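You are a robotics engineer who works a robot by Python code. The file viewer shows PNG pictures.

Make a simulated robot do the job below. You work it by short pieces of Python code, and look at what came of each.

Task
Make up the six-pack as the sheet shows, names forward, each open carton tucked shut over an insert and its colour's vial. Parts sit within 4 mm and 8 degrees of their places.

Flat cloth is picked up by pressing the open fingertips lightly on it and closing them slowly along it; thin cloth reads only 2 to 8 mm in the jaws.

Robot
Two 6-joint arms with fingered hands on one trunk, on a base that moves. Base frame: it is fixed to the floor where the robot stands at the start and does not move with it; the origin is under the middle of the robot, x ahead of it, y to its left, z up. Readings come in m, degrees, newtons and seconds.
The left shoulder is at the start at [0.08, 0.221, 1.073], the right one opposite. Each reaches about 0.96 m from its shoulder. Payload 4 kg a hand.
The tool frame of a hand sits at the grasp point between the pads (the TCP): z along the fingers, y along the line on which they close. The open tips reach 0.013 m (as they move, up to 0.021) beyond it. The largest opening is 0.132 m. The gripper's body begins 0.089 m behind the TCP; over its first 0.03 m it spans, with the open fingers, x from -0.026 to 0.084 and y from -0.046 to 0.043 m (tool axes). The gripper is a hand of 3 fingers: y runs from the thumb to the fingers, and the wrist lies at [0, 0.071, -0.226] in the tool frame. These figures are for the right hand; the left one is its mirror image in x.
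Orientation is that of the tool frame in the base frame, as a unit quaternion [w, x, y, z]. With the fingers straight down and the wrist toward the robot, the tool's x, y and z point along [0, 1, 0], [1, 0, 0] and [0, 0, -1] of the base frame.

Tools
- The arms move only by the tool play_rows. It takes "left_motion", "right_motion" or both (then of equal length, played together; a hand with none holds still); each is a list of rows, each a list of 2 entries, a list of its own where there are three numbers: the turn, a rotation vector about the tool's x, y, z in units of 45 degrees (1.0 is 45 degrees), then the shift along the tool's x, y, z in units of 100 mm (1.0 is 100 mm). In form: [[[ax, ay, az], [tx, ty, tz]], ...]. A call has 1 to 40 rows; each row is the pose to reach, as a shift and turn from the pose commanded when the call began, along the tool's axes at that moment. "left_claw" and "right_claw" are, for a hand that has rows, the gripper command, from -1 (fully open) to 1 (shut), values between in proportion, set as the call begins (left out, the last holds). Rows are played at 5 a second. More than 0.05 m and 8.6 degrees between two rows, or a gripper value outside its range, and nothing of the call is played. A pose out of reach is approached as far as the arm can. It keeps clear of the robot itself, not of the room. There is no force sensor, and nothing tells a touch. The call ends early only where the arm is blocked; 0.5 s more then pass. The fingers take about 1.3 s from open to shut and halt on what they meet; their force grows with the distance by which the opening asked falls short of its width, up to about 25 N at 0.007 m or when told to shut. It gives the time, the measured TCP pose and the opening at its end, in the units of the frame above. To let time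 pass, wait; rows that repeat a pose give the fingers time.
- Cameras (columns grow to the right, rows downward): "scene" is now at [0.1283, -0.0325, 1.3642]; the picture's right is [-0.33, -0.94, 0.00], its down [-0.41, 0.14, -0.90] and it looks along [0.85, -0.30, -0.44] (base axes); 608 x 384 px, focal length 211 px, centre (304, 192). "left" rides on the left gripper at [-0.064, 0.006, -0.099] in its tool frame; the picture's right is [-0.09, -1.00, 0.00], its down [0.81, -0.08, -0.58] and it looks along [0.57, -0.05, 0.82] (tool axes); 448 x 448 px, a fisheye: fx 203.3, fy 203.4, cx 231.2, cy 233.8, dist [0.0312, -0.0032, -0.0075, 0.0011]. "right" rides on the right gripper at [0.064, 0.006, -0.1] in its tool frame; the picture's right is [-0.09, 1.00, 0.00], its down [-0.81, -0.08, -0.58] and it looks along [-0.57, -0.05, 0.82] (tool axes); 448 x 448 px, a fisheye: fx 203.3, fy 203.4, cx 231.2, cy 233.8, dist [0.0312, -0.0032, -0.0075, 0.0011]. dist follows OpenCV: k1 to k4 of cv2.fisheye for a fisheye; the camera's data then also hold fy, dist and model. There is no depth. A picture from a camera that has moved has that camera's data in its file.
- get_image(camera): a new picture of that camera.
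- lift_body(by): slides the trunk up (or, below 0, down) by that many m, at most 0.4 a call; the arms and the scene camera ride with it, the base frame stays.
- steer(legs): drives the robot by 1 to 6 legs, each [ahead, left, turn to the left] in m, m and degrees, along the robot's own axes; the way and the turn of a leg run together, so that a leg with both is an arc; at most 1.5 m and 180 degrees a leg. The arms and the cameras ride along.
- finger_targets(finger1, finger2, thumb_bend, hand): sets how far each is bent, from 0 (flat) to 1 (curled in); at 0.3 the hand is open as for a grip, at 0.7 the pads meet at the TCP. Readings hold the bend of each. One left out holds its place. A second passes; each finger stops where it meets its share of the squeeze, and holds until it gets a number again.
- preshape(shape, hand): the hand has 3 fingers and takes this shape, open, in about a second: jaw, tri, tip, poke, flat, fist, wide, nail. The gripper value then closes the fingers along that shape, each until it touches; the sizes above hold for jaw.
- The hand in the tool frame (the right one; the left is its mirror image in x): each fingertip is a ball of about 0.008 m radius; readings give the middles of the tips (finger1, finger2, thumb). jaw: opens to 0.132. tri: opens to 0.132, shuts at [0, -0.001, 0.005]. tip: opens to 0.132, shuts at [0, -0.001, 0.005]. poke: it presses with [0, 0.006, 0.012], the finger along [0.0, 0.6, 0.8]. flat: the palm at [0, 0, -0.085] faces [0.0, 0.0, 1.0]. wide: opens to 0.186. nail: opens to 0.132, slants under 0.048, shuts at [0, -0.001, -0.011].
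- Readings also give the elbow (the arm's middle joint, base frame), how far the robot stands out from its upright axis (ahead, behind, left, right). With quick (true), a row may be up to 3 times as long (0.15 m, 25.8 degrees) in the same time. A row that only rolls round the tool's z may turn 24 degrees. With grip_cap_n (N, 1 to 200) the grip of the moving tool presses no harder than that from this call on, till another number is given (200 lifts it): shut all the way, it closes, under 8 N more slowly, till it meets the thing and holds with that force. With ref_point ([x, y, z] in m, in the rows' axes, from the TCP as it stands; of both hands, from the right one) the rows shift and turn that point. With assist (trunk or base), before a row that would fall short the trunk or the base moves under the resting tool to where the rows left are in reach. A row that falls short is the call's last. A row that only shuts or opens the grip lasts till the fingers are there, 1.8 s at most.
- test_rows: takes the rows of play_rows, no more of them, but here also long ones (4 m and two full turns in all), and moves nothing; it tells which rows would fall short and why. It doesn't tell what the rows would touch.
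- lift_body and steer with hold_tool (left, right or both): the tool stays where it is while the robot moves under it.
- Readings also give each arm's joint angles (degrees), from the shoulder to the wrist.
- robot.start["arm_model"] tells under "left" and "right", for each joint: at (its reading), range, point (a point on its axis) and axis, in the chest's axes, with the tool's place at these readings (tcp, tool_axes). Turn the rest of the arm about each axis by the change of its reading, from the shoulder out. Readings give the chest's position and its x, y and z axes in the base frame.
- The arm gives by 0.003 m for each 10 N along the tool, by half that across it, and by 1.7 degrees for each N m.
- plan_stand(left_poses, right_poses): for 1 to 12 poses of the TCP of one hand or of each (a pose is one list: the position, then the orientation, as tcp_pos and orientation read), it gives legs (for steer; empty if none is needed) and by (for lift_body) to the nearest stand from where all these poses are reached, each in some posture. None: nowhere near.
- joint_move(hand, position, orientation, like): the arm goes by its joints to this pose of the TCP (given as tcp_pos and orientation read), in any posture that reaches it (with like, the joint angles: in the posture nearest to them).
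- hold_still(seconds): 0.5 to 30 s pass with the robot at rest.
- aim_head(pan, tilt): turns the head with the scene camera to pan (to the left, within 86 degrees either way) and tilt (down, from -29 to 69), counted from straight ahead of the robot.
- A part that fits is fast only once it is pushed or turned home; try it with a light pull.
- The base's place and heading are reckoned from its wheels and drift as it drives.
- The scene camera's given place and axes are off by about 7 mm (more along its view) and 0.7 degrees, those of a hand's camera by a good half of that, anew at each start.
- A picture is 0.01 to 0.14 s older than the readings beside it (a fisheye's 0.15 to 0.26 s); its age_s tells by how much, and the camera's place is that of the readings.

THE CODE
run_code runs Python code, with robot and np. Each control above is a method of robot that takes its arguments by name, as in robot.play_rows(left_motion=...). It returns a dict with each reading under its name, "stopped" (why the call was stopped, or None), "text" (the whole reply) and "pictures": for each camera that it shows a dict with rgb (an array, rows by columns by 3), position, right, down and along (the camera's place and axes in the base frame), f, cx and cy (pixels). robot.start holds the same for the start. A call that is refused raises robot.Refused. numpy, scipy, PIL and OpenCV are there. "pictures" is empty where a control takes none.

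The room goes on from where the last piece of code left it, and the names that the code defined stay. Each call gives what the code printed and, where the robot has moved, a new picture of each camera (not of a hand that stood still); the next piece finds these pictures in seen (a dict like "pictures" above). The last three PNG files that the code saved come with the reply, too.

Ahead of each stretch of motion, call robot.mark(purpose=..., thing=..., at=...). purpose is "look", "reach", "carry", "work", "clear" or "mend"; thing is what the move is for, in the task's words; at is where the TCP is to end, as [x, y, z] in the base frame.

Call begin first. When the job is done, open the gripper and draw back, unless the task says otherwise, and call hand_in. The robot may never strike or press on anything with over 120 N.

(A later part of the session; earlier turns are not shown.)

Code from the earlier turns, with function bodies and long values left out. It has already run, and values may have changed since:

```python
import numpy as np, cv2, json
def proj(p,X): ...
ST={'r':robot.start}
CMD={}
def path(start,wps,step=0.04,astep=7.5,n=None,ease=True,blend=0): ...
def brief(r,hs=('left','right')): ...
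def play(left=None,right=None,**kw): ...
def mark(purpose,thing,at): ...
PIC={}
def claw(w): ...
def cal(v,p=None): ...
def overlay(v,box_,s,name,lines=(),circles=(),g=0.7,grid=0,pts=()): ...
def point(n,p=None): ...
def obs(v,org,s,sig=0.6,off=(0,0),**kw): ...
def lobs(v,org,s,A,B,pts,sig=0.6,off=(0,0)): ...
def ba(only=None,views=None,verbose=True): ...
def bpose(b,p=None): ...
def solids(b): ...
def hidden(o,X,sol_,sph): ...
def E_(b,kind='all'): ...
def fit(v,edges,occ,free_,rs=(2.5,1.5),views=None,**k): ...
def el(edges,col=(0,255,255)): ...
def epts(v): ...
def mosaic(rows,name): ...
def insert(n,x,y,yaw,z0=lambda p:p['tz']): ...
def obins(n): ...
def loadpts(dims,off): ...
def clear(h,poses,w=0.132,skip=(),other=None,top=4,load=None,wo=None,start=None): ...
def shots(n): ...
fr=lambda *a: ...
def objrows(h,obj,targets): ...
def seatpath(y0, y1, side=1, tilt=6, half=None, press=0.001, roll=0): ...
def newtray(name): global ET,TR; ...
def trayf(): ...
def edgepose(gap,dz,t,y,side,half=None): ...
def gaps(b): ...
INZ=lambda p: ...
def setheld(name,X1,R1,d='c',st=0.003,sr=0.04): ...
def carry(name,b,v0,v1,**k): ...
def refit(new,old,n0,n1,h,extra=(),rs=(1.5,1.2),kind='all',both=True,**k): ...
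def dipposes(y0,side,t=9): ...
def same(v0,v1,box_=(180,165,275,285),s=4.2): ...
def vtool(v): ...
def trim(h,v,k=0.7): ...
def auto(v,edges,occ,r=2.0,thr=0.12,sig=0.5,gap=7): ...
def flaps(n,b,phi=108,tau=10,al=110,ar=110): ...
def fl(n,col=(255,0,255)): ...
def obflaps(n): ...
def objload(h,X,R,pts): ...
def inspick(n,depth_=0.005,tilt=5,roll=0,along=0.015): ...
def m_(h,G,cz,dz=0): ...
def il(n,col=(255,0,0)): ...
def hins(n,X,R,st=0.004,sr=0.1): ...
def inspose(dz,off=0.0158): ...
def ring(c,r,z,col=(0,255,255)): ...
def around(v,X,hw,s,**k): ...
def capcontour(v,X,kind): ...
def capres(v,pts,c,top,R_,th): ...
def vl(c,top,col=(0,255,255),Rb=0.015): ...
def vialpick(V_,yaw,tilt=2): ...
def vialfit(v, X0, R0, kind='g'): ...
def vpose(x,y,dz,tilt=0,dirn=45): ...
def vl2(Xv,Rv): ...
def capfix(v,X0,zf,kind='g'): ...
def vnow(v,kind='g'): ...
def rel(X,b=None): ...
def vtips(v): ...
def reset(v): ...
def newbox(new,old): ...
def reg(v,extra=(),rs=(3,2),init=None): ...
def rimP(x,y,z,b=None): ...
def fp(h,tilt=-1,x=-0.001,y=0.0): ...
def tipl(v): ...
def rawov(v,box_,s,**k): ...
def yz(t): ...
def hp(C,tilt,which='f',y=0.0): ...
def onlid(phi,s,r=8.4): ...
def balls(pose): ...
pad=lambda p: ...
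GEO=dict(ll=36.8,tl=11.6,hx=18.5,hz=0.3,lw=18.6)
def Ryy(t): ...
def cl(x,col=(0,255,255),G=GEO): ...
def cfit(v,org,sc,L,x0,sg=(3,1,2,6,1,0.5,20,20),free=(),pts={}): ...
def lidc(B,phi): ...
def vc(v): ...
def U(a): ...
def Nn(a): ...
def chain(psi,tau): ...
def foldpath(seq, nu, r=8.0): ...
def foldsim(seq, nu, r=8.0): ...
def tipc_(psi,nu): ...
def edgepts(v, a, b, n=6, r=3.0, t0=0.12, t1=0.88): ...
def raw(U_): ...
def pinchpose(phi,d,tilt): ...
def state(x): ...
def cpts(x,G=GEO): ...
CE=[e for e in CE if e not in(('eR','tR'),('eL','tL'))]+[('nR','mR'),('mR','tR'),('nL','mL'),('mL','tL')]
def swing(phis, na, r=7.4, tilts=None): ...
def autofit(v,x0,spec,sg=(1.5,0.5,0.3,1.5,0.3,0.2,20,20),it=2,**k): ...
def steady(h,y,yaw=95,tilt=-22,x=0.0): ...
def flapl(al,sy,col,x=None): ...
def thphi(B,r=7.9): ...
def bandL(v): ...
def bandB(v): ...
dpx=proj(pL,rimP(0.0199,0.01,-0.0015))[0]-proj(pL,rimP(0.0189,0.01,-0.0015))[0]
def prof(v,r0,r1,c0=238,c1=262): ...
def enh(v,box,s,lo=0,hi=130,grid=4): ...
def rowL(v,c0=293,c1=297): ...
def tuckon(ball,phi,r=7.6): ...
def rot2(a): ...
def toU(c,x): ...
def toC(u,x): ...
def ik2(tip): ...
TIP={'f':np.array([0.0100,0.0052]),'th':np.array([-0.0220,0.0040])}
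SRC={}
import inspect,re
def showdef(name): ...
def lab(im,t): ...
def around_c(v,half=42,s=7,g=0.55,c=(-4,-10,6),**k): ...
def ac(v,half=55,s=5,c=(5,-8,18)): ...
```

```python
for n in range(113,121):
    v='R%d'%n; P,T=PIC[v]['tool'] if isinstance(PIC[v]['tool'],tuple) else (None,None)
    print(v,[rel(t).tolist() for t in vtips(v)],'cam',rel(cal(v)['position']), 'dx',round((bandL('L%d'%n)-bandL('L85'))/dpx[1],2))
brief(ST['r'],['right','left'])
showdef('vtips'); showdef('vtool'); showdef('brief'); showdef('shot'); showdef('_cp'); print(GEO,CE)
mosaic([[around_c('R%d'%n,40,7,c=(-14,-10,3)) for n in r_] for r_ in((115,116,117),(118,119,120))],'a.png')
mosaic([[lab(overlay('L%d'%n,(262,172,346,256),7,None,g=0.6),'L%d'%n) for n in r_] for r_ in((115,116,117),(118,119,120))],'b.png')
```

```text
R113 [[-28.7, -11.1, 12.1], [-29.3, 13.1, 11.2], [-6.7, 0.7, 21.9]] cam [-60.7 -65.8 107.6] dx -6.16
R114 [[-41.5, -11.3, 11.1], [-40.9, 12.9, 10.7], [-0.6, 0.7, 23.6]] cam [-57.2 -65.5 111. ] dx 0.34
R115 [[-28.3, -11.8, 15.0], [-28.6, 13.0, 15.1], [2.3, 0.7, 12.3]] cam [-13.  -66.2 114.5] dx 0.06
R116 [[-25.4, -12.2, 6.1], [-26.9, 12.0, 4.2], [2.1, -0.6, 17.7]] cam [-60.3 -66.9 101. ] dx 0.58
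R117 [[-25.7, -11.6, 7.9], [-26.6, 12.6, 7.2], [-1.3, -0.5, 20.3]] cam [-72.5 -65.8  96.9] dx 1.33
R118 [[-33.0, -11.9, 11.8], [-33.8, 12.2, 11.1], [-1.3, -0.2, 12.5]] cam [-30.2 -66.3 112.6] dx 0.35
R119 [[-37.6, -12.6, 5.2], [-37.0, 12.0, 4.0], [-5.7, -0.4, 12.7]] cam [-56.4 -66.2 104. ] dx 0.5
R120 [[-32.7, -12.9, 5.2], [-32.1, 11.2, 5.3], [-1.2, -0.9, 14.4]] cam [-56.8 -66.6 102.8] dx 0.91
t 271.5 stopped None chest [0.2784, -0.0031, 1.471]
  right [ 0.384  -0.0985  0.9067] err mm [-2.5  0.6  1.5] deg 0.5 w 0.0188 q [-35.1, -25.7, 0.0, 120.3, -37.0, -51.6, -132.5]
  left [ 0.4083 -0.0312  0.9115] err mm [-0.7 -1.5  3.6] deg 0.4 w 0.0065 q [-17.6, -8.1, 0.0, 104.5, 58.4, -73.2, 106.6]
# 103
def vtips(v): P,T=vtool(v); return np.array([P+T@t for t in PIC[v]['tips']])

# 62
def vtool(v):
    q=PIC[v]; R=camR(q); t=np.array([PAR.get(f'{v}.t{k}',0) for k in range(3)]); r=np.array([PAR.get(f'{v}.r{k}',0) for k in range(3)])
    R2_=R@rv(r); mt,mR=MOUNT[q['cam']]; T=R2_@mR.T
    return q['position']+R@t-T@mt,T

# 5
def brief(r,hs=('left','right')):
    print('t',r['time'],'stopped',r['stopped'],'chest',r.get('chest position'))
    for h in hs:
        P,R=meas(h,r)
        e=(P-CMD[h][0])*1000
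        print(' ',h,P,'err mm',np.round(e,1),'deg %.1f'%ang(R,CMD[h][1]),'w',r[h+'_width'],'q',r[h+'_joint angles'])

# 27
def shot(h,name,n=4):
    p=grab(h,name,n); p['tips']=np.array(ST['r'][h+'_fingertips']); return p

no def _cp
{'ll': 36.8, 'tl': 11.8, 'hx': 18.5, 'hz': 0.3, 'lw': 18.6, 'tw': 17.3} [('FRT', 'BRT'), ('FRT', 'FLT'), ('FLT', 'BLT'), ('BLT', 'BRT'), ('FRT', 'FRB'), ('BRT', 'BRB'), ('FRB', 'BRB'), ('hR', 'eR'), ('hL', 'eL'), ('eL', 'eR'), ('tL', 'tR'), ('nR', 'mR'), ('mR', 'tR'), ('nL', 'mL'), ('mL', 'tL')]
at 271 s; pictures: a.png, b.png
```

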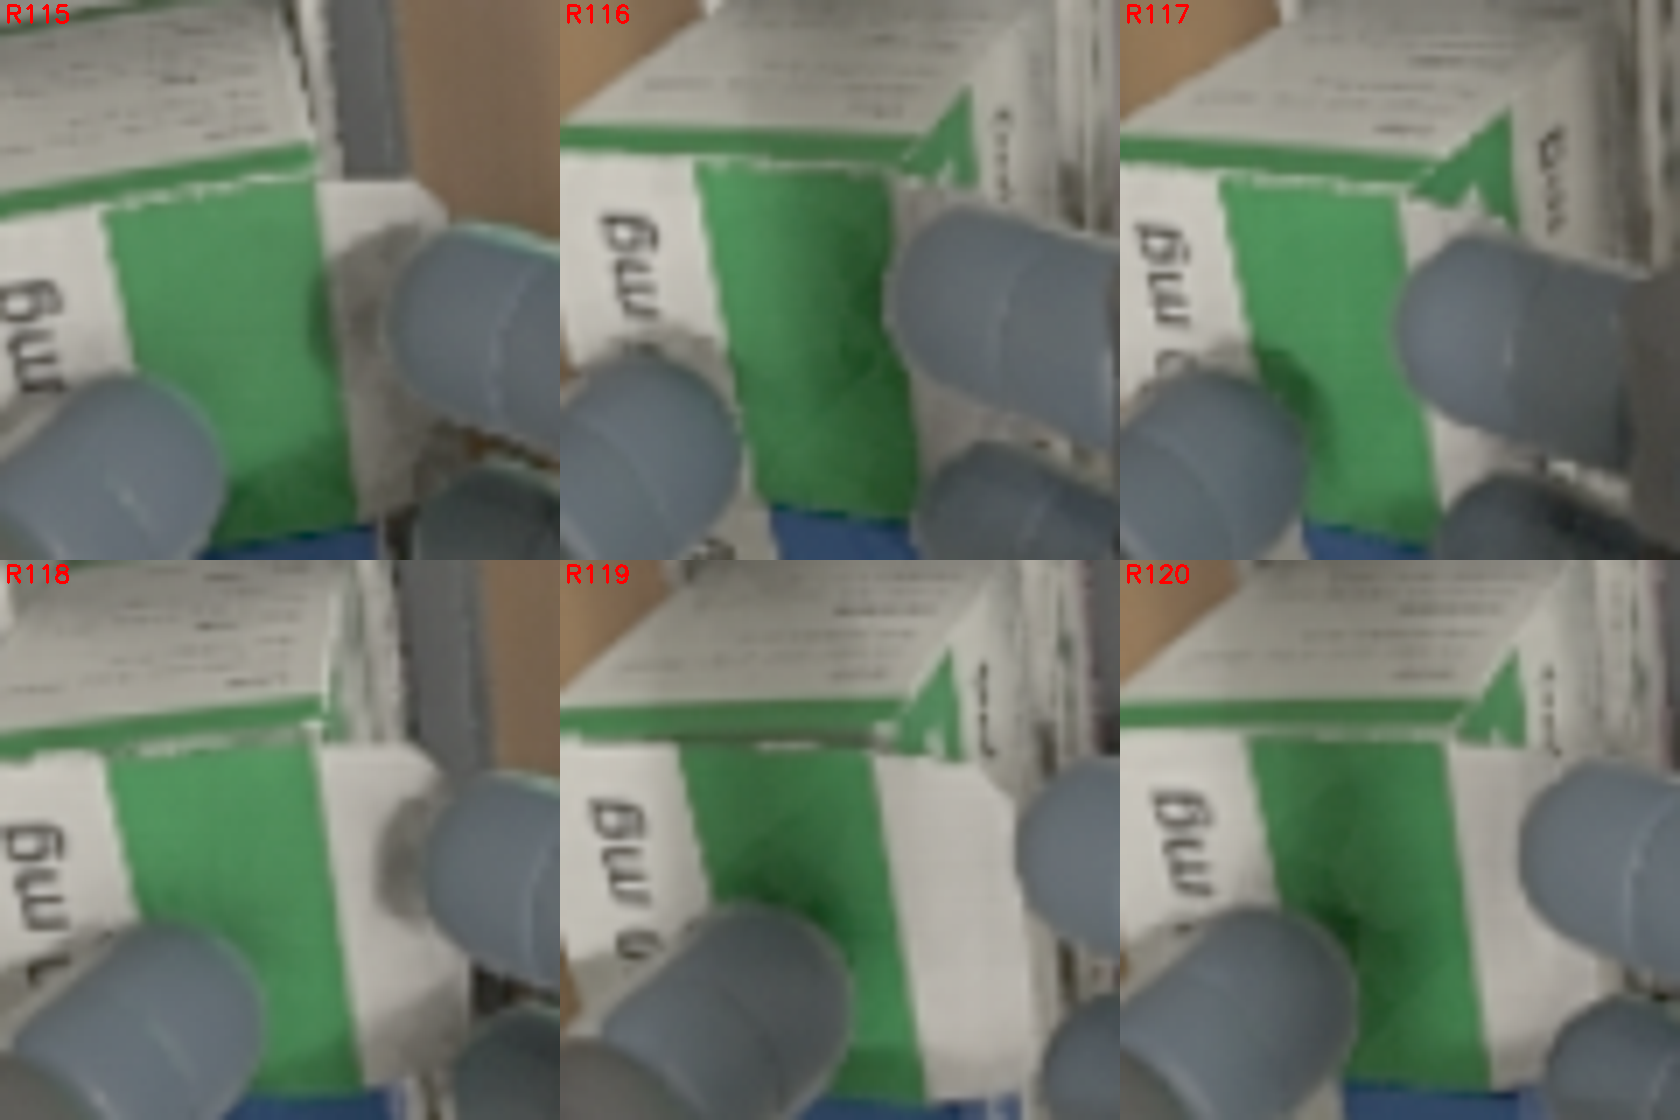

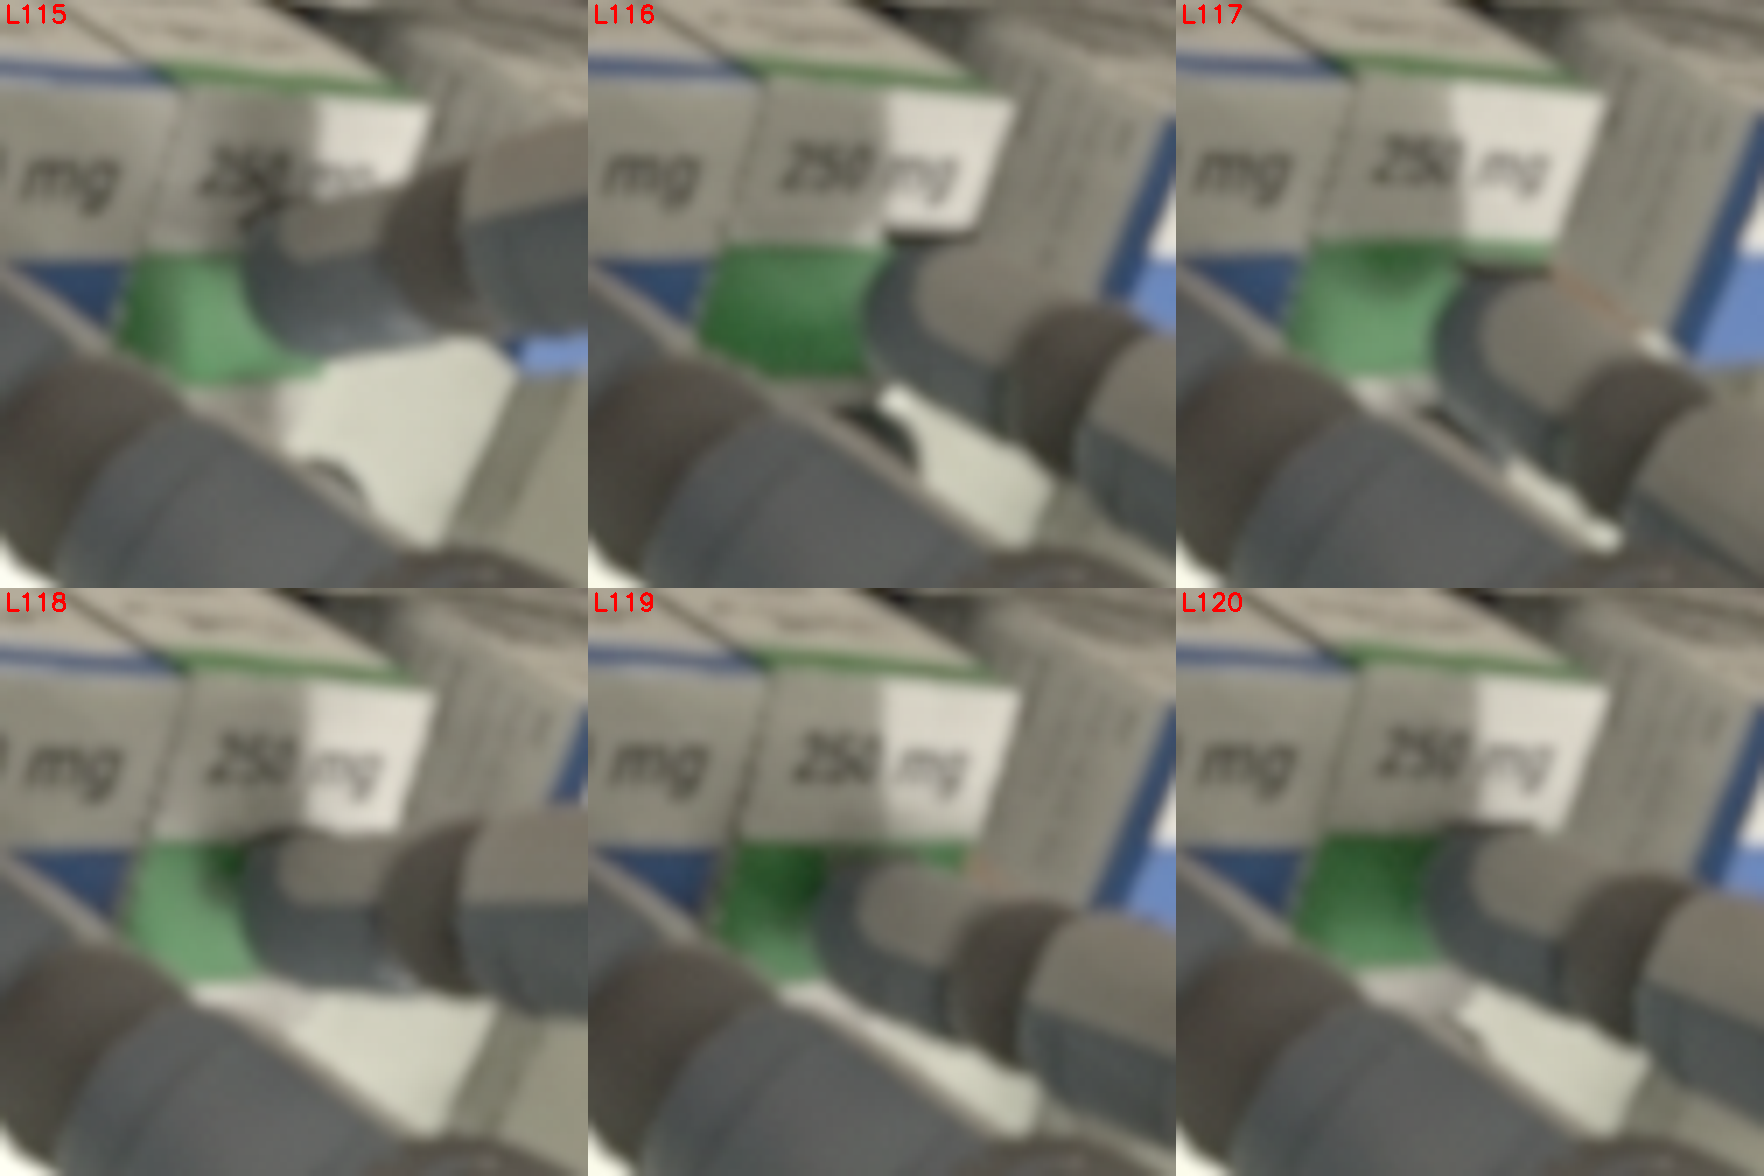

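```python
for n in list(range(87,105))+[115,116,117,118,119,120]:
    v='R%d'%n; P,T=vtool(v); tz=T[:,2]
    print(v,[rel(t)[[0,2]].tolist() for t in vtips(v)],'tilt %.1f'%np.degrees(np.arctan2(-tz[0],-tz[2])),'tips',np.round(PIC[v]['tips'][:,1:]*1000,1).tolist(),'rawz %.1f'%((PIC[v]['tool'][0][2]-P[2])*1000))
ims=[]
for v in ('R99','R100','R102','R103','R115','R118','R119','R120'):
    u=proj(cal(v),rimP(-0.012,-0.019,0.001))[0].astype(int)
    ims.append(lab(overlay(v,(u[0]-24,u[1]-14,u[0]+24,u[1]+14),18,None,g=0.7),v))
mosaic([ims[0:2],ims[2:4]],'a.png'); mosaic([ims[4:6],ims[6:8]],'b.png')
```

```text
R87 [[-19.9, 9.2], [-21.6, 9.4], [13.8, 15.6]] tilt -8.6 tips [[17.0, 5.4], [18.8, 5.1], [-17.2, 4.1]] rawz 0.3
R88 [[-32.8, 15.9], [-32.2, 16.7], [0.6, 23.9]] tilt -11.2 tips [[17.0, 5.4], [16.5, 4.8], [-17.2, 4.1]] rawz 0.4
R89 [[-22.4, 14.6], [-21.9, 15.3], [11.8, 16.4]] tilt -0.6 tips [[17.0, 5.4], [16.5, 4.8], [-17.2, 4.1]] rawz 0.4
R90 [[-22.0, 8.6], [-21.6, 9.3], [11.7, 14.4]] tilt -7.6 tips [[17.0, 5.4], [16.5, 4.8], [-17.2, 4.1]] rawz -0.2
R91 [[-23.3, 7.7], [-23.5, 7.8], [10.8, 12.4]] tilt -5.7 tips [[17.0, 5.4], [17.6, 5.5], [-17.2, 4.2]] rawz 0.3
R92 [[-20.6, 9.1], [-21.2, 9.1], [13.5, 12.2]] tilt -2.9 tips [[17.0, 5.4], [17.6, 5.5], [-17.2, 4.2]] rawz 1.0
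R93 [[-20.5, 9.1], [-21.7, 10.2], [14.3, 10.7]] tilt -2.5 tips [[17.0, 5.4], [18.2, 4.3], [-17.8, 5.3]] rawz 1.0
R94 [[-26.4, 8.0], [-24.5, 9.2], [13.9, 9.8]] tilt -2.3 tips [[22.5, 5.4], [20.6, 4.4], [-17.8, 5.3]] rawz -0.3
R95 [[-32.1, 43.4], [-31.9, 45.1], [6.2, 53.7]] tilt -13.9 tips [[21.1, 5.9], [20.6, 4.4], [-18.5, 5.2]] rawz -0.6
R96 [[-25.5, 14.0], [-25.5, 14.4], [2.3, 22.8]] tilt -15.8 tips [[14.0, 5.5], [14.0, 5.2], [-15.1, 4.6]] rawz -1.5
R97 [[-25.1, 6.7], [-25.0, 7.1], [3.0, 14.7]] tilt -14.0 tips [[14.0, 5.5], [14.0, 5.2], [-15.1, 4.6]] rawz -0.3
R98 [[-27.1, 5.9], [-26.8, 6.4], [1.8, 10.4]] tilt -6.9 tips [[14.0, 5.5], [14.0, 5.2], [-15.1, 4.6]] rawz 0.3
R99 [[-35.1, 4.7], [-35.1, 5.1], [-6.5, 10.3]] tilt -9.2 tips [[14.0, 5.5], [14.0, 5.2], [-15.1, 4.6]] rawz -1.4
R100 [[-36.4, 7.0], [-36.3, 7.4], [-7.4, 12.6]] tilt -8.7 tips [[14.0, 5.5], [14.0, 5.2], [-15.4, 4.4]] rawz 0.4
R101 [[-41.2, 4.9], [-41.1, 5.3], [-13.5, 10.9]] tilt -7.2 tips [[14.0, 5.5], [14.0, 5.2], [-14.2, 3.1]] rawz 0.9
R102 [[-41.8, 8.6], [-41.7, 9.0], [-12.1, 13.7]] tilt -6.7 tips [[14.0, 5.5], [14.0, 5.2], [-16.0, 3.9]] rawz 1.1
R103 [[-41.2, 13.1], [-41.2, 13.5], [-11.6, 18.3]] tilt -6.8 tips [[14.0, 5.5], [14.0, 5.2], [-16.0, 3.9]] rawz 1.1
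R104 [[-30.6, 9.9], [-30.5, 9.9], [3.8, 26.1]] tilt -24.0 tips [[18.4, 5.0], [18.5, 5.1], [-19.5, 4.2]] rawz 0.8
R115 [[-28.3, 15.0], [-28.6, 15.1], [2.3, 12.3]] tilt 7.5 tips [[9.9, 4.9], [10.4, 5.1], [-20.7, 3.7]] rawz -1.1
R116 [[-25.4, 6.1], [-26.9, 4.2], [2.1, 17.7]] tilt -20.1 tips [[7.3, 5.5], [9.4, 6.9], [-22.5, 4.1]] rawz 0.7
R117 [[-25.7, 7.9], [-26.6, 7.2], [-1.3, 20.3]] tilt -26.1 tips [[4.8, 4.5], [6.1, 4.7], [-22.5, 4.1]] rawz -2.1
R118 [[-33.0, 11.8], [-33.8, 11.1], [-1.3, 12.5]] tilt 0.8 tips [[9.1, 5.1], [10.0, 6.0], [-22.5, 4.1]] rawz 1.0
R119 [[-37.6, 5.2], [-37.0, 4.0], [-5.7, 12.7]] tilt -12.2 tips [[10.2, 4.7], [10.0, 6.0], [-22.5, 4.1]] rawz 0.6
R120 [[-32.7, 5.2], [-32.1, 5.3], [-1.2, 14.4]] tilt -15.2 tips [[10.2, 4.7], [9.8, 4.8], [-22.5, 4.1]] rawz -0.6
at 271 s; pictures: a.png, b.png
```

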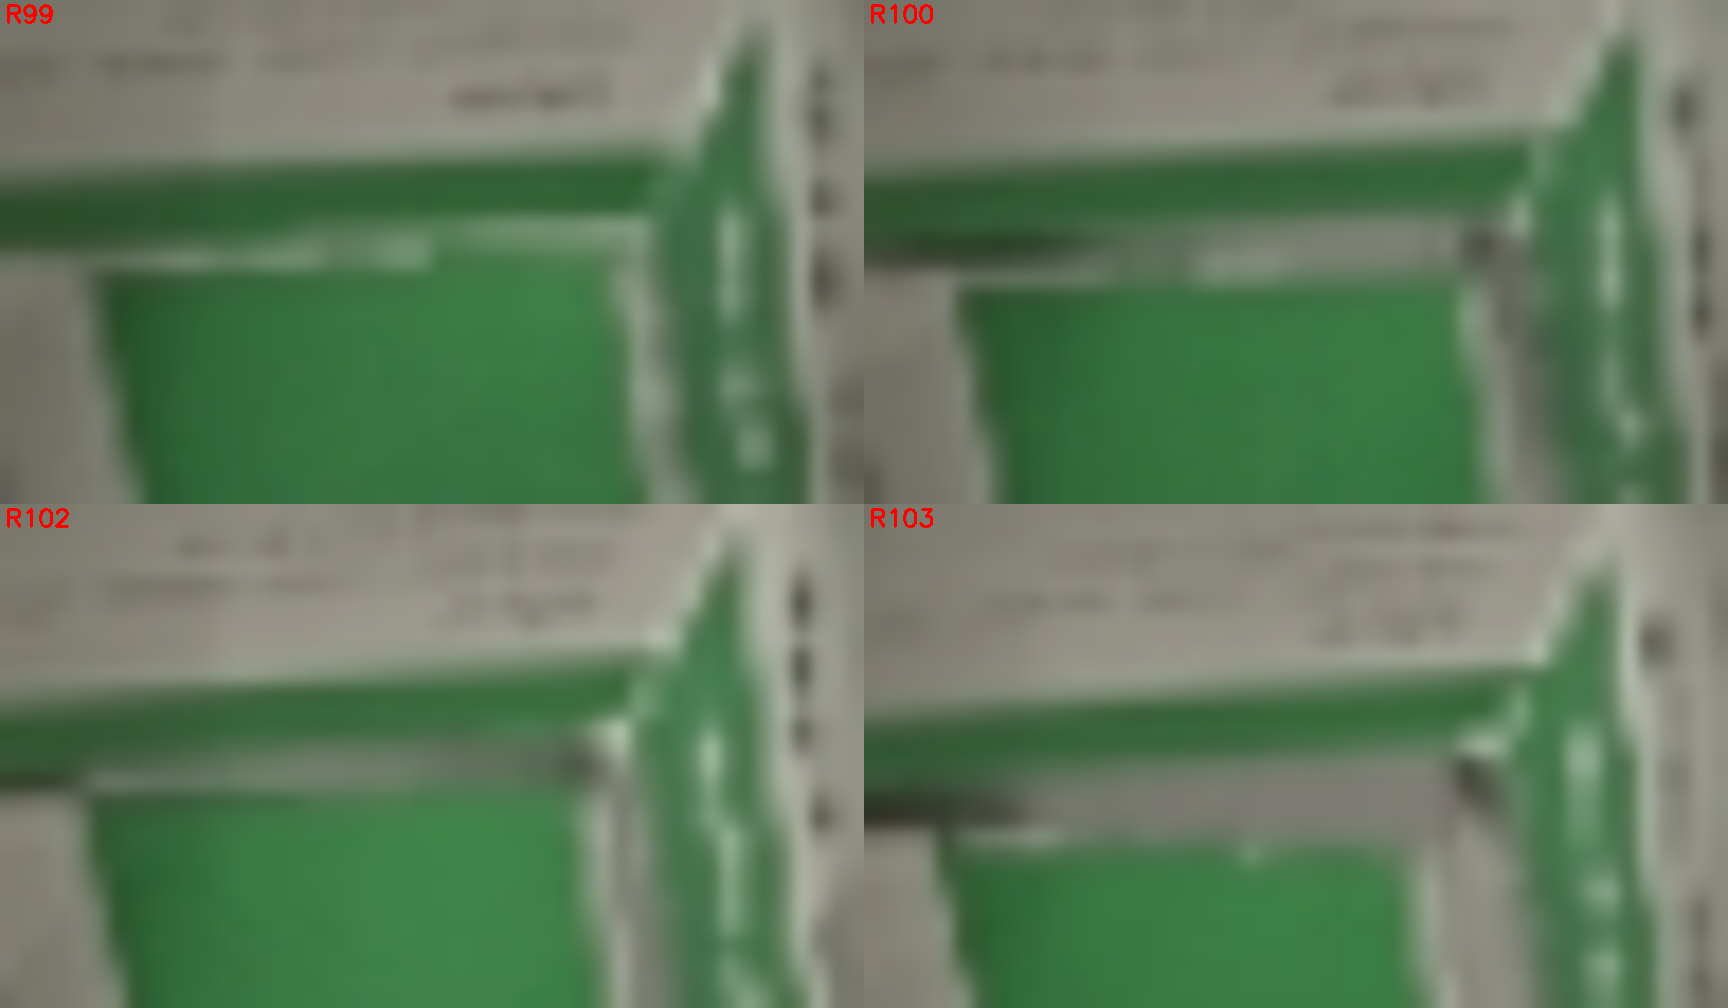

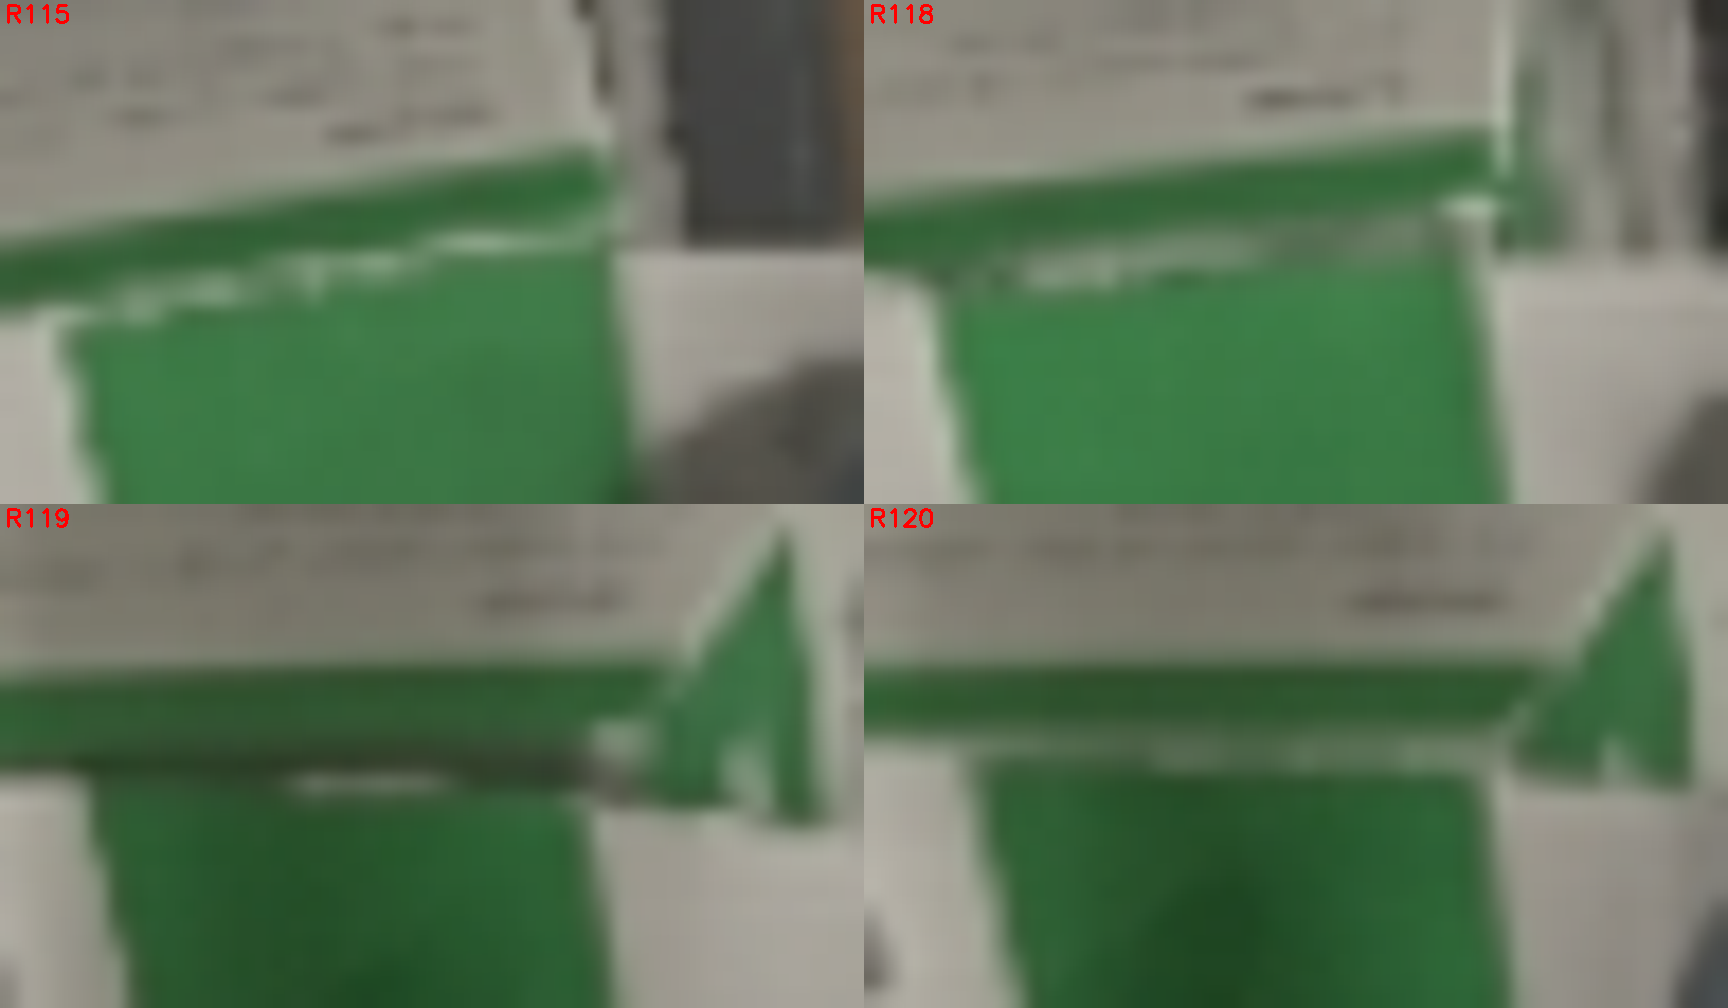

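```python
ims=[]
for v in ('R115','R116','R117','R118','R119','R120'):
    ims.append(lab(overlay(v,(220,185,330,275),5,None,g=0.6,circles=[(t,0.008) for t in vtips(v)[:2]]),v))
mosaic([ims[:3],ims[3:]],'a.png')
print(SRC[219]); print(SRC[216][:1500]); print(ST['r']['text'])
```

```text
W_=[((0,20),-10),((0.7,16.8),-4),((1.3,14),2),((1.8,12),6),((2,11.1),7.5)]
p=[hp(np.array(c)-off,t,'th',y=-0.0012) for c,t in W_]
mark('mend','green carton tuck flap',hp((-27,1),-18,'f')[0])
r=play(right=p)
r=robot.finger_targets(finger1=0.695,finger2=0.695,hand='right'); ST['r']=r; brief(r,['right'])
shots(115); reg('R115',rs=(3,2,1.5))
print([rel(t) for t in vtips('R115')], r['right_fingertips'],r['right_bend'],'dx',round((bandL('L115')-bandL('L85'))/dpx[1],2))
x0=[0,-0.8,0.6,0,0,0,6,0]
mosaic([[overlay('R115',(165,165,265,265),9,None,g=0.55,lines=cl(x0)),overlay('L115',(260,170,350,260),9,None,g=0.6,grid=4)]],'a.png')


P,T=CMD['right']
p=[(P+[-0.0005,0,0],T),(P+[-0.0012,0,0.0003],toolR(180,-18)),(P+[-0.0018,0,0.0008],toolR(180,-16))]
r=play(right=p+[p[-1]],right_claw=claw(0.026))
shots(114); reg('R114',rs=(3,2,1.5))
print([rel(t) for t in vtips('R114')], r['right_fingertips'],r['right_bend'],'dx',round((bandL('L114')-bandL('L85'))/dpx[1],2))
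x0=[-0.5,-0.8,0.6,0,0,0,34,40]
mosaic([[overlay('R114',(165,165,265,265),9,None,g=0.55,lines=cl(x0)),overlay('L114',(260,170,350,260),9,None,g=0.6,grid=4)]],'a.png')

time: 271.5
left_tcp_pos: [0.6468, -0.1777, 0.9115]
left_orientation: [-0.024, 0.137, 0.972, -0.191]
left_width: 0.0065
left_shape: jaw
left_bend: [0.67, 0.68, 0.68]
left_fingertips: [[-0.0118, 0.0124, 0.0059], [0.0117, 0.0128, 0.0058], [-0.0004, -0.0123, 0.0039]]
left_joint angles: [-17.6, -8.1, 0.0, 104.5, 58.4, -73.2, 106.6]
left_elbow: [0.4206, 0.182, 1.0935]
right_tcp_pos: [0.6, -0.2318, 0.9067]
right_orientation: [0.076, -0.559, 0.819, -0.106]
right_width: 0.0188
right_shape: fingers
right_bend: [0.69, 0.69, 0.62]
right_fingertips: [[0.0127, 0.0102, 0.0047], [-0.0114, 0.0098, 0.0048], [0.0004, -0.0225, 0.0041]]
right_joint angles: [-35.1, -25.7, 0.0, 120.3, -37.0, -51.6, -132.5]
right_elbow: [0.1471, -0.2687, 1.1201]
right joints allow a turn about the tool's z of: [90.0, -20.0]
trunk travel left (down, up): [-0.723, 0.117]
robot x, y, heading: [0.2772, -0.002, -21.1]
stands out: [0.491, 0.29, 0.311, 0.368]
chest position: [0.2784, -0.0031, 1.471]
chest axes: [[0.9334, -0.3588, 0.0002], [0.3588, 0.9334, 0.0], [-0.0002, 0.0001, 1.0]]
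head pan, tilt: [-0.1, 57.9]
at 271 s; pictures: a.png
```

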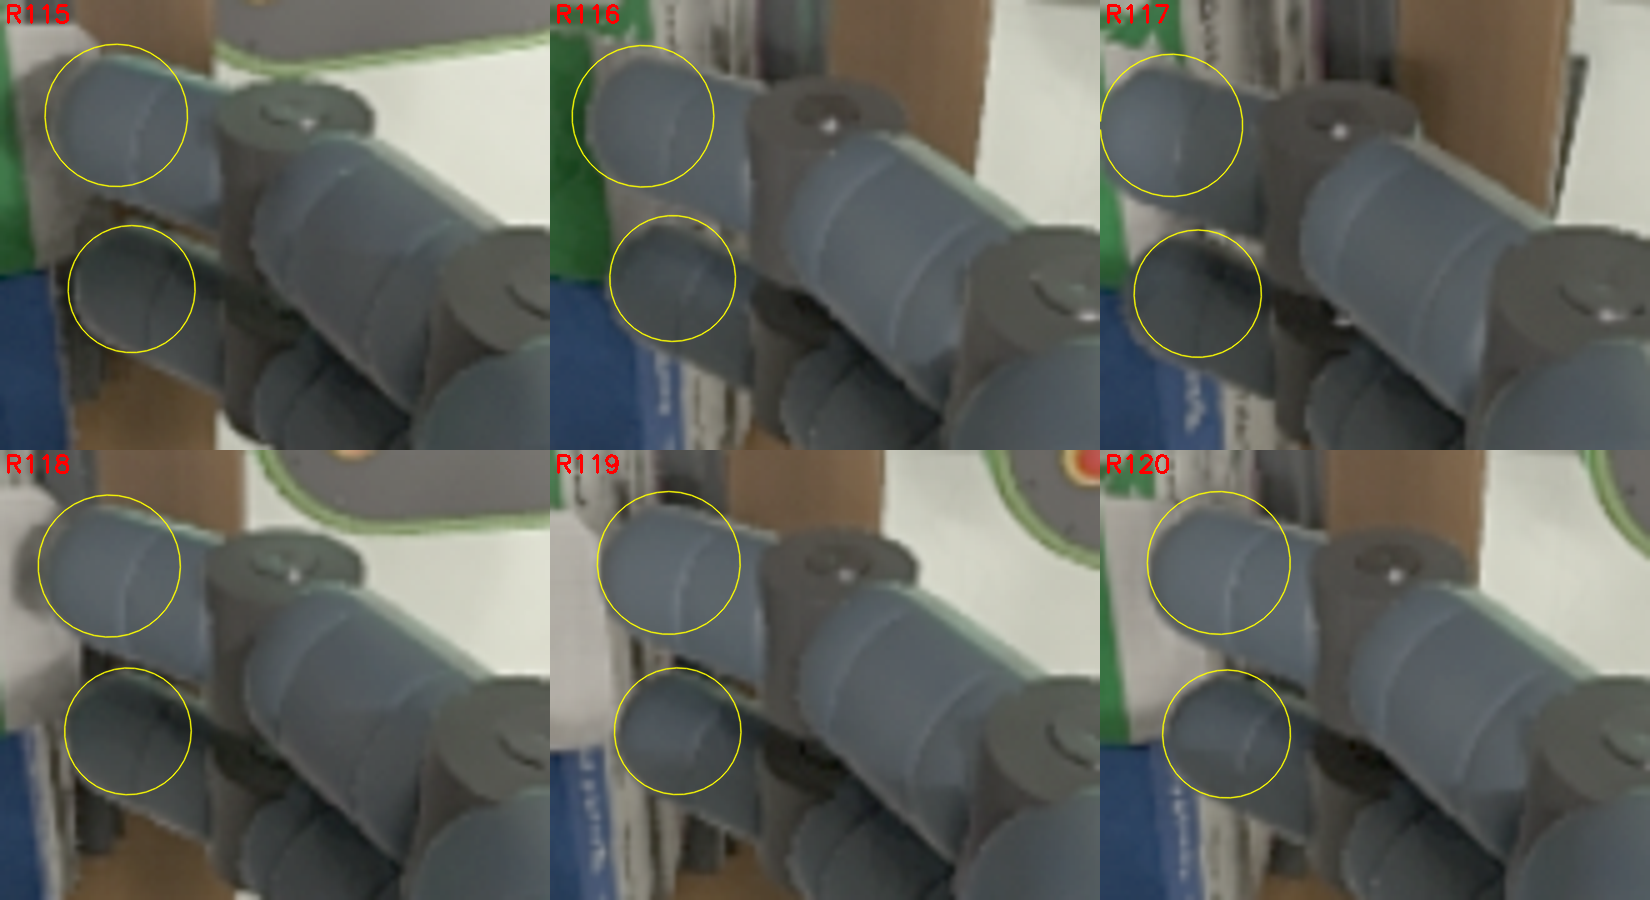

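```python
def stat(n,x0=None,box=None,show=True):
    v='R%d'%n; shots(n); reg(v,rs=(3,2,1.5)); r=ST['r']
    print([rel(t).tolist() for t in vtips(v)], r['right_bend'],'dx',round((bandL('L%d'%n)-bandL('L85'))/dpx[1],2))
    if show:
        a=around_c(v,42,10,c=(-10,-10,4)); 
        mosaic([[a,overlay('L%d'%n,(262,172,346,256),10,None,g=0.6)]],'a.png')
mark('mend','green carton tuck flap',hp((-30.2,-1.2),-21,'f')[0])
W_=[((-30.5,0.8),-18),((-30.2,-1.2),-21)]
p=[hp(np.array(c),t,'f',y=-0.0012) for c,t in W_]
for q in p: print(balls(q))
r=play(right=p+[p[-1]])
stat(121)
```

```text
[array([-30.5,   0.8]), array([-0.4, 11.8])]
[array([-30.2,  -1.2]), array([-0.8, 11.4])]
t 272.5 stopped None chest [0.277, -0.0031, 1.4726]
  right [ 0.3808 -0.098   0.9057] err mm [-5.3  1.1  3.7] deg 0.3 w 0.0175 q [-38.6, -28.2, 0.0, 119.4, -47.3, -47.9, -122.3]
R121 t0=-0.6(0.2) r0=0.1(0.1) t1=-0.1(0.2) r1=0.1(0.1) t2=0.2(0.2) r2=-0.1(0.1)
[[-31.7, -11.7, 3.2], [-31.2, 11.6, 3.4], [-3.3, -1.0, 14.9]] [0.7, 0.7, 0.62] dx 1.28
at 273 s; pictures: scene, right, a.png
```

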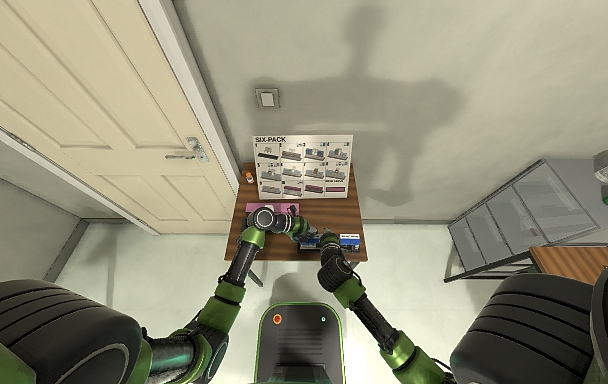

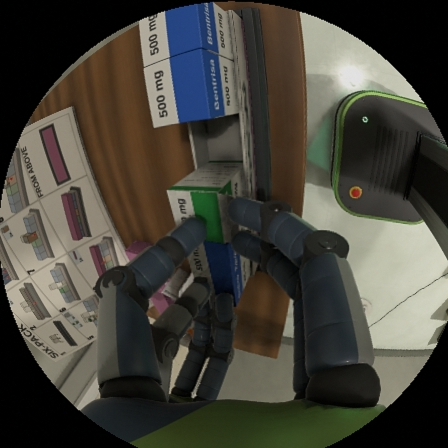

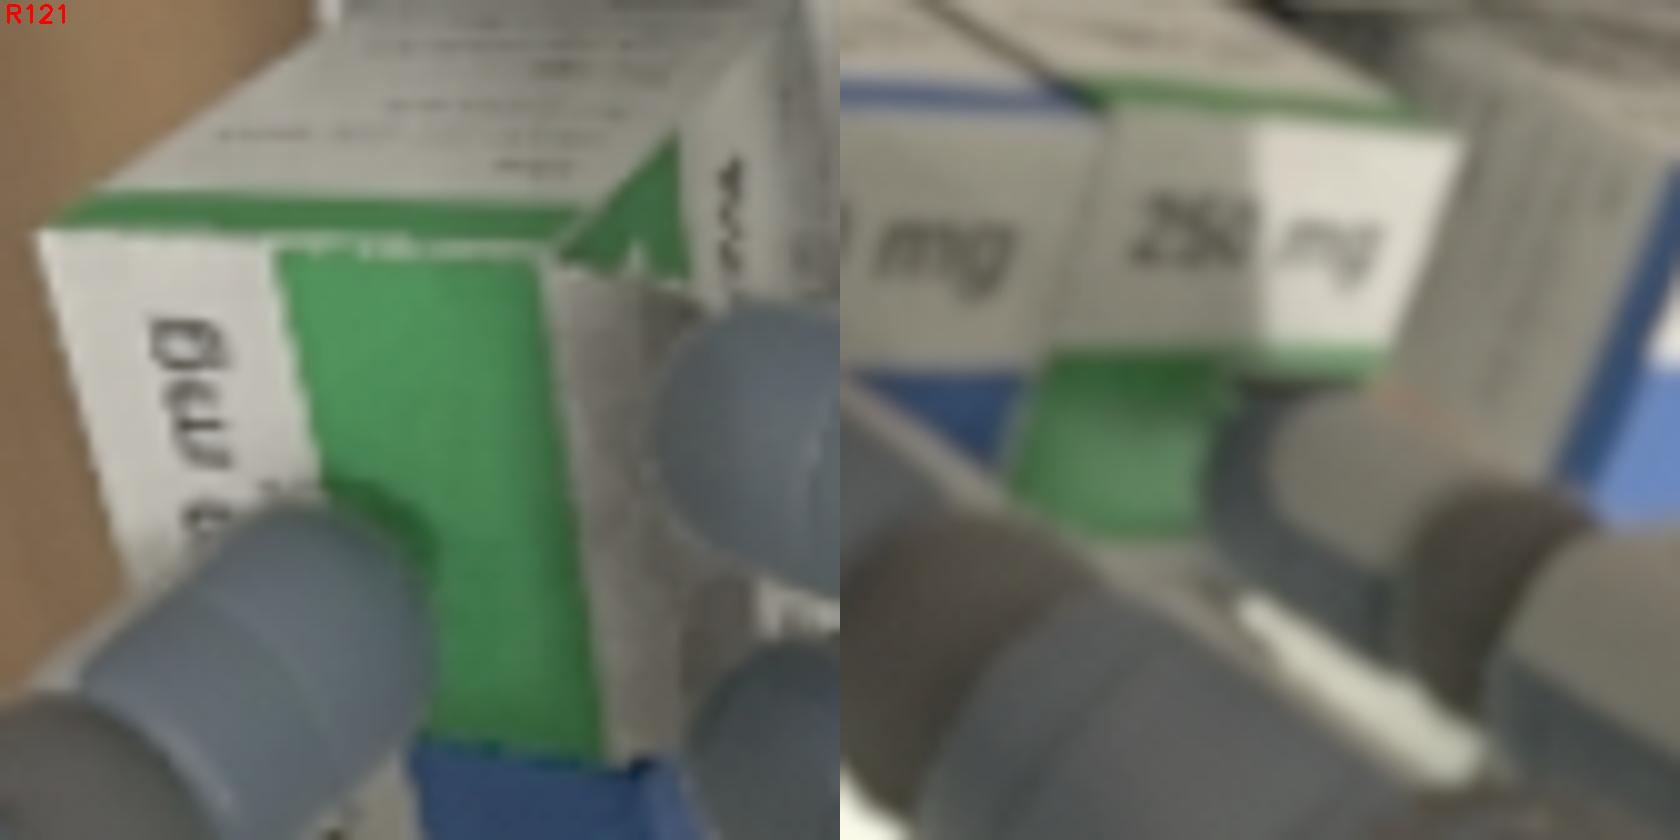

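```python
def setW(w): 
    global TIP
    TIP={'f':np.array([w/2+0.0075,0.0051]),'th':np.array([-w/2-0.0086,0.0042])}
mark('mend','green carton tuck flap',rimP(-0.015,0,0.024))
p=[hp((-32,3),-18,'f',y=-0.0012),hp((-32.5,7.5),-15,'f',y=-0.0012)]
r=play(right=p)
setW(0.04)
print(balls(CMD['right']))
p=path(CMD['right'],[hp((-45,9.5),-16,'f',y=-0.0012),hp((-41,12),-18,'f',y=-0.0012)],step=0.004,n=4)
for q in p: print(balls(q))
r=play(right=p,right_claw=claw(0.04))
stat(122)
```

```text
t 273.5 stopped None chest [0.2781, -0.0043, 1.4716]
  right [ 0.383  -0.0997  0.91  ] err mm [-1.7 -0.6  0.1] deg 0.3 w 0.02 q [-35.0, -25.9, 0.0, 121.0, -36.6, -52.0, -133.2]
[array([-49.4,   3.1]), array([ 4.5, 18.5])]
[array([-48. ,   5.1]), array([ 5.9, 20.8])]
[array([-45.6,   8.6]), array([ 8.1, 24.8])]
[array([-42.4,  11.1]), array([10.9, 28.7])]
[array([-41.,  12.]), array([12.1, 30.2])]
t 274.9 stopped None chest [0.2781, -0.0044, 1.4717]
  right [ 0.3897 -0.0983  0.9203] err mm [-2.7  0.8  0.2] deg 0.4 w 0.0392 q [-35.7, -26.3, 0.0, 121.9, -39.7, -50.8, -131.1]
R122 t0=-1.5(0.3) r0=0.1(0.1) t1=-0.1(0.3) r1=0.2(0.1) t2=-0.8(0.2) r2=-0.1(0.1)
[[-43.5, -11.9, 12.1], [-43.3, 10.8, 11.7], [10.7, -0.3, 30.5]] [0.58, 0.58, 0.58] dx 1.1
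at 275 s; pictures: scene, right, a.png
```

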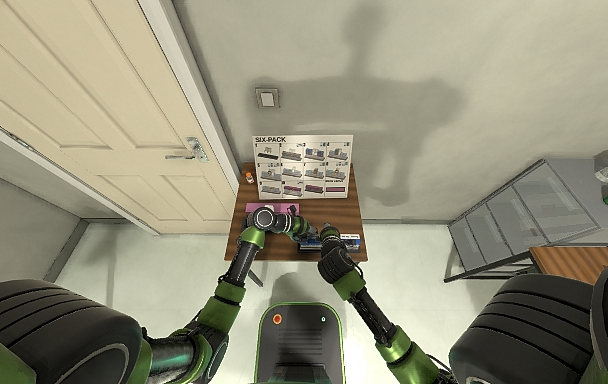

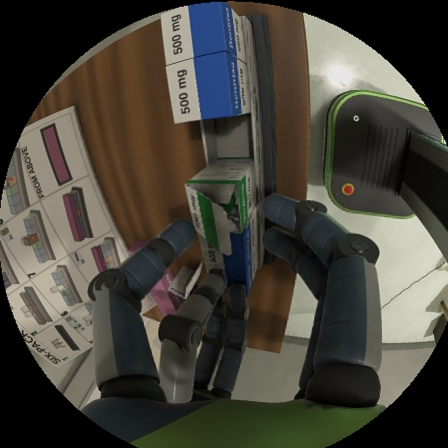

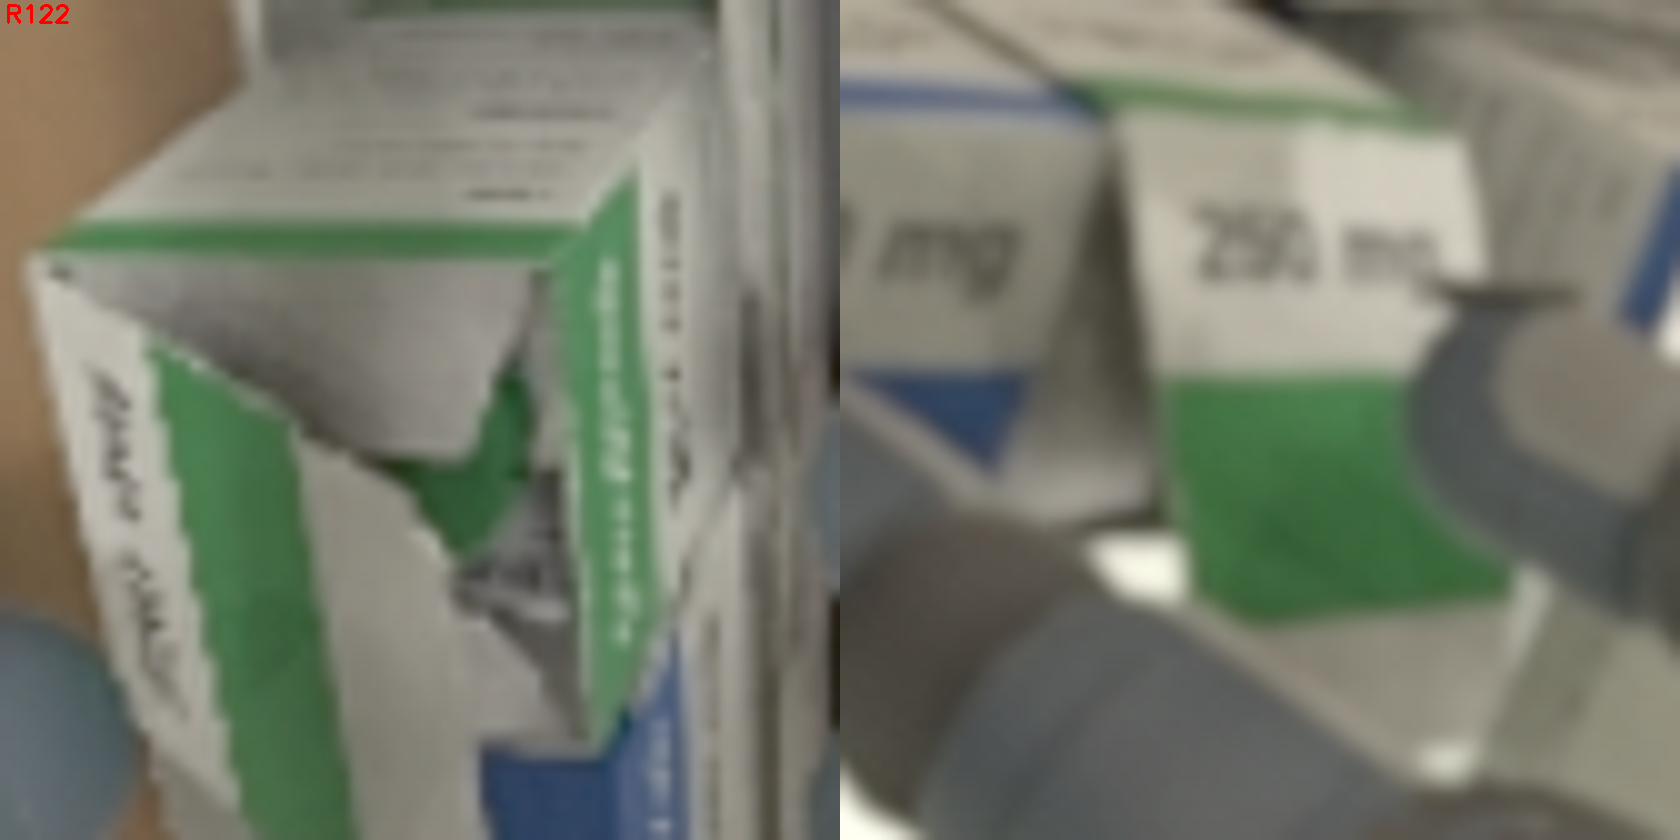

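```python
showdef('flapl'); showdef('px')
u=proj(cal('R122'),rimP(-0.010,-0.010,0.004))[0].astype(int); org=(u[0]-42,u[1]-42); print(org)
x,B=cfit('R122',org,10,{'BRT-FRT':[(100,254),(300,257),(520,260)],'FRT-FRB':[(590,222),(640,162)],'FRT-FLT':[(556,300),(580,560),(592,700)],'eL-eR':[(296,460),(322,640),(352,820)],'hR-eR':[(90,297),(170,340),(270,405)],'hR-hL':[(50,350),(100,560)],'tL-tR':[(452,620),(470,780)],'nR-mR':[(330,447),(385,470)]},[1,-0.8,0,0,0,0,33,10],sg=(1,1,1,1.5,1,0.5,20,20))
L=cl(x)
for al,col in((0,(255,255,0)),(20,(0,255,0)),(40,(255,0,0))):
    for sy in(1,-1): L+=flapl(al,sy,col,x)
mosaic([[overlay('R122',(org[0],org[1]+15,org[0]+72,org[1]+87),13,None,g=0.55,lines=L),overlay('R122',(org[0],org[1]+15,org[0]+72,org[1]+87),13,None,g=0.55)]],'a.png')
```

```text
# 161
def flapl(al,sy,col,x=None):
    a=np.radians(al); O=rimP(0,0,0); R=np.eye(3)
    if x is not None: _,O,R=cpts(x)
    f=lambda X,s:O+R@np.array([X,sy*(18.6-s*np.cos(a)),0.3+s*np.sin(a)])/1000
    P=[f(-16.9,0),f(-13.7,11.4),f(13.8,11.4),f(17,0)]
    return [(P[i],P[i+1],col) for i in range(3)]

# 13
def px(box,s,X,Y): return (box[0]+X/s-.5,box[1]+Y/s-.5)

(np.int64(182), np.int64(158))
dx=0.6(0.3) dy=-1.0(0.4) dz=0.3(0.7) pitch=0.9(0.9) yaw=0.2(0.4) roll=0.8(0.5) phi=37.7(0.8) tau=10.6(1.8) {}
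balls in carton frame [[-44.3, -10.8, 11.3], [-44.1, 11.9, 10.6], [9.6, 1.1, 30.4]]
at 275 s; pictures: a.png
```

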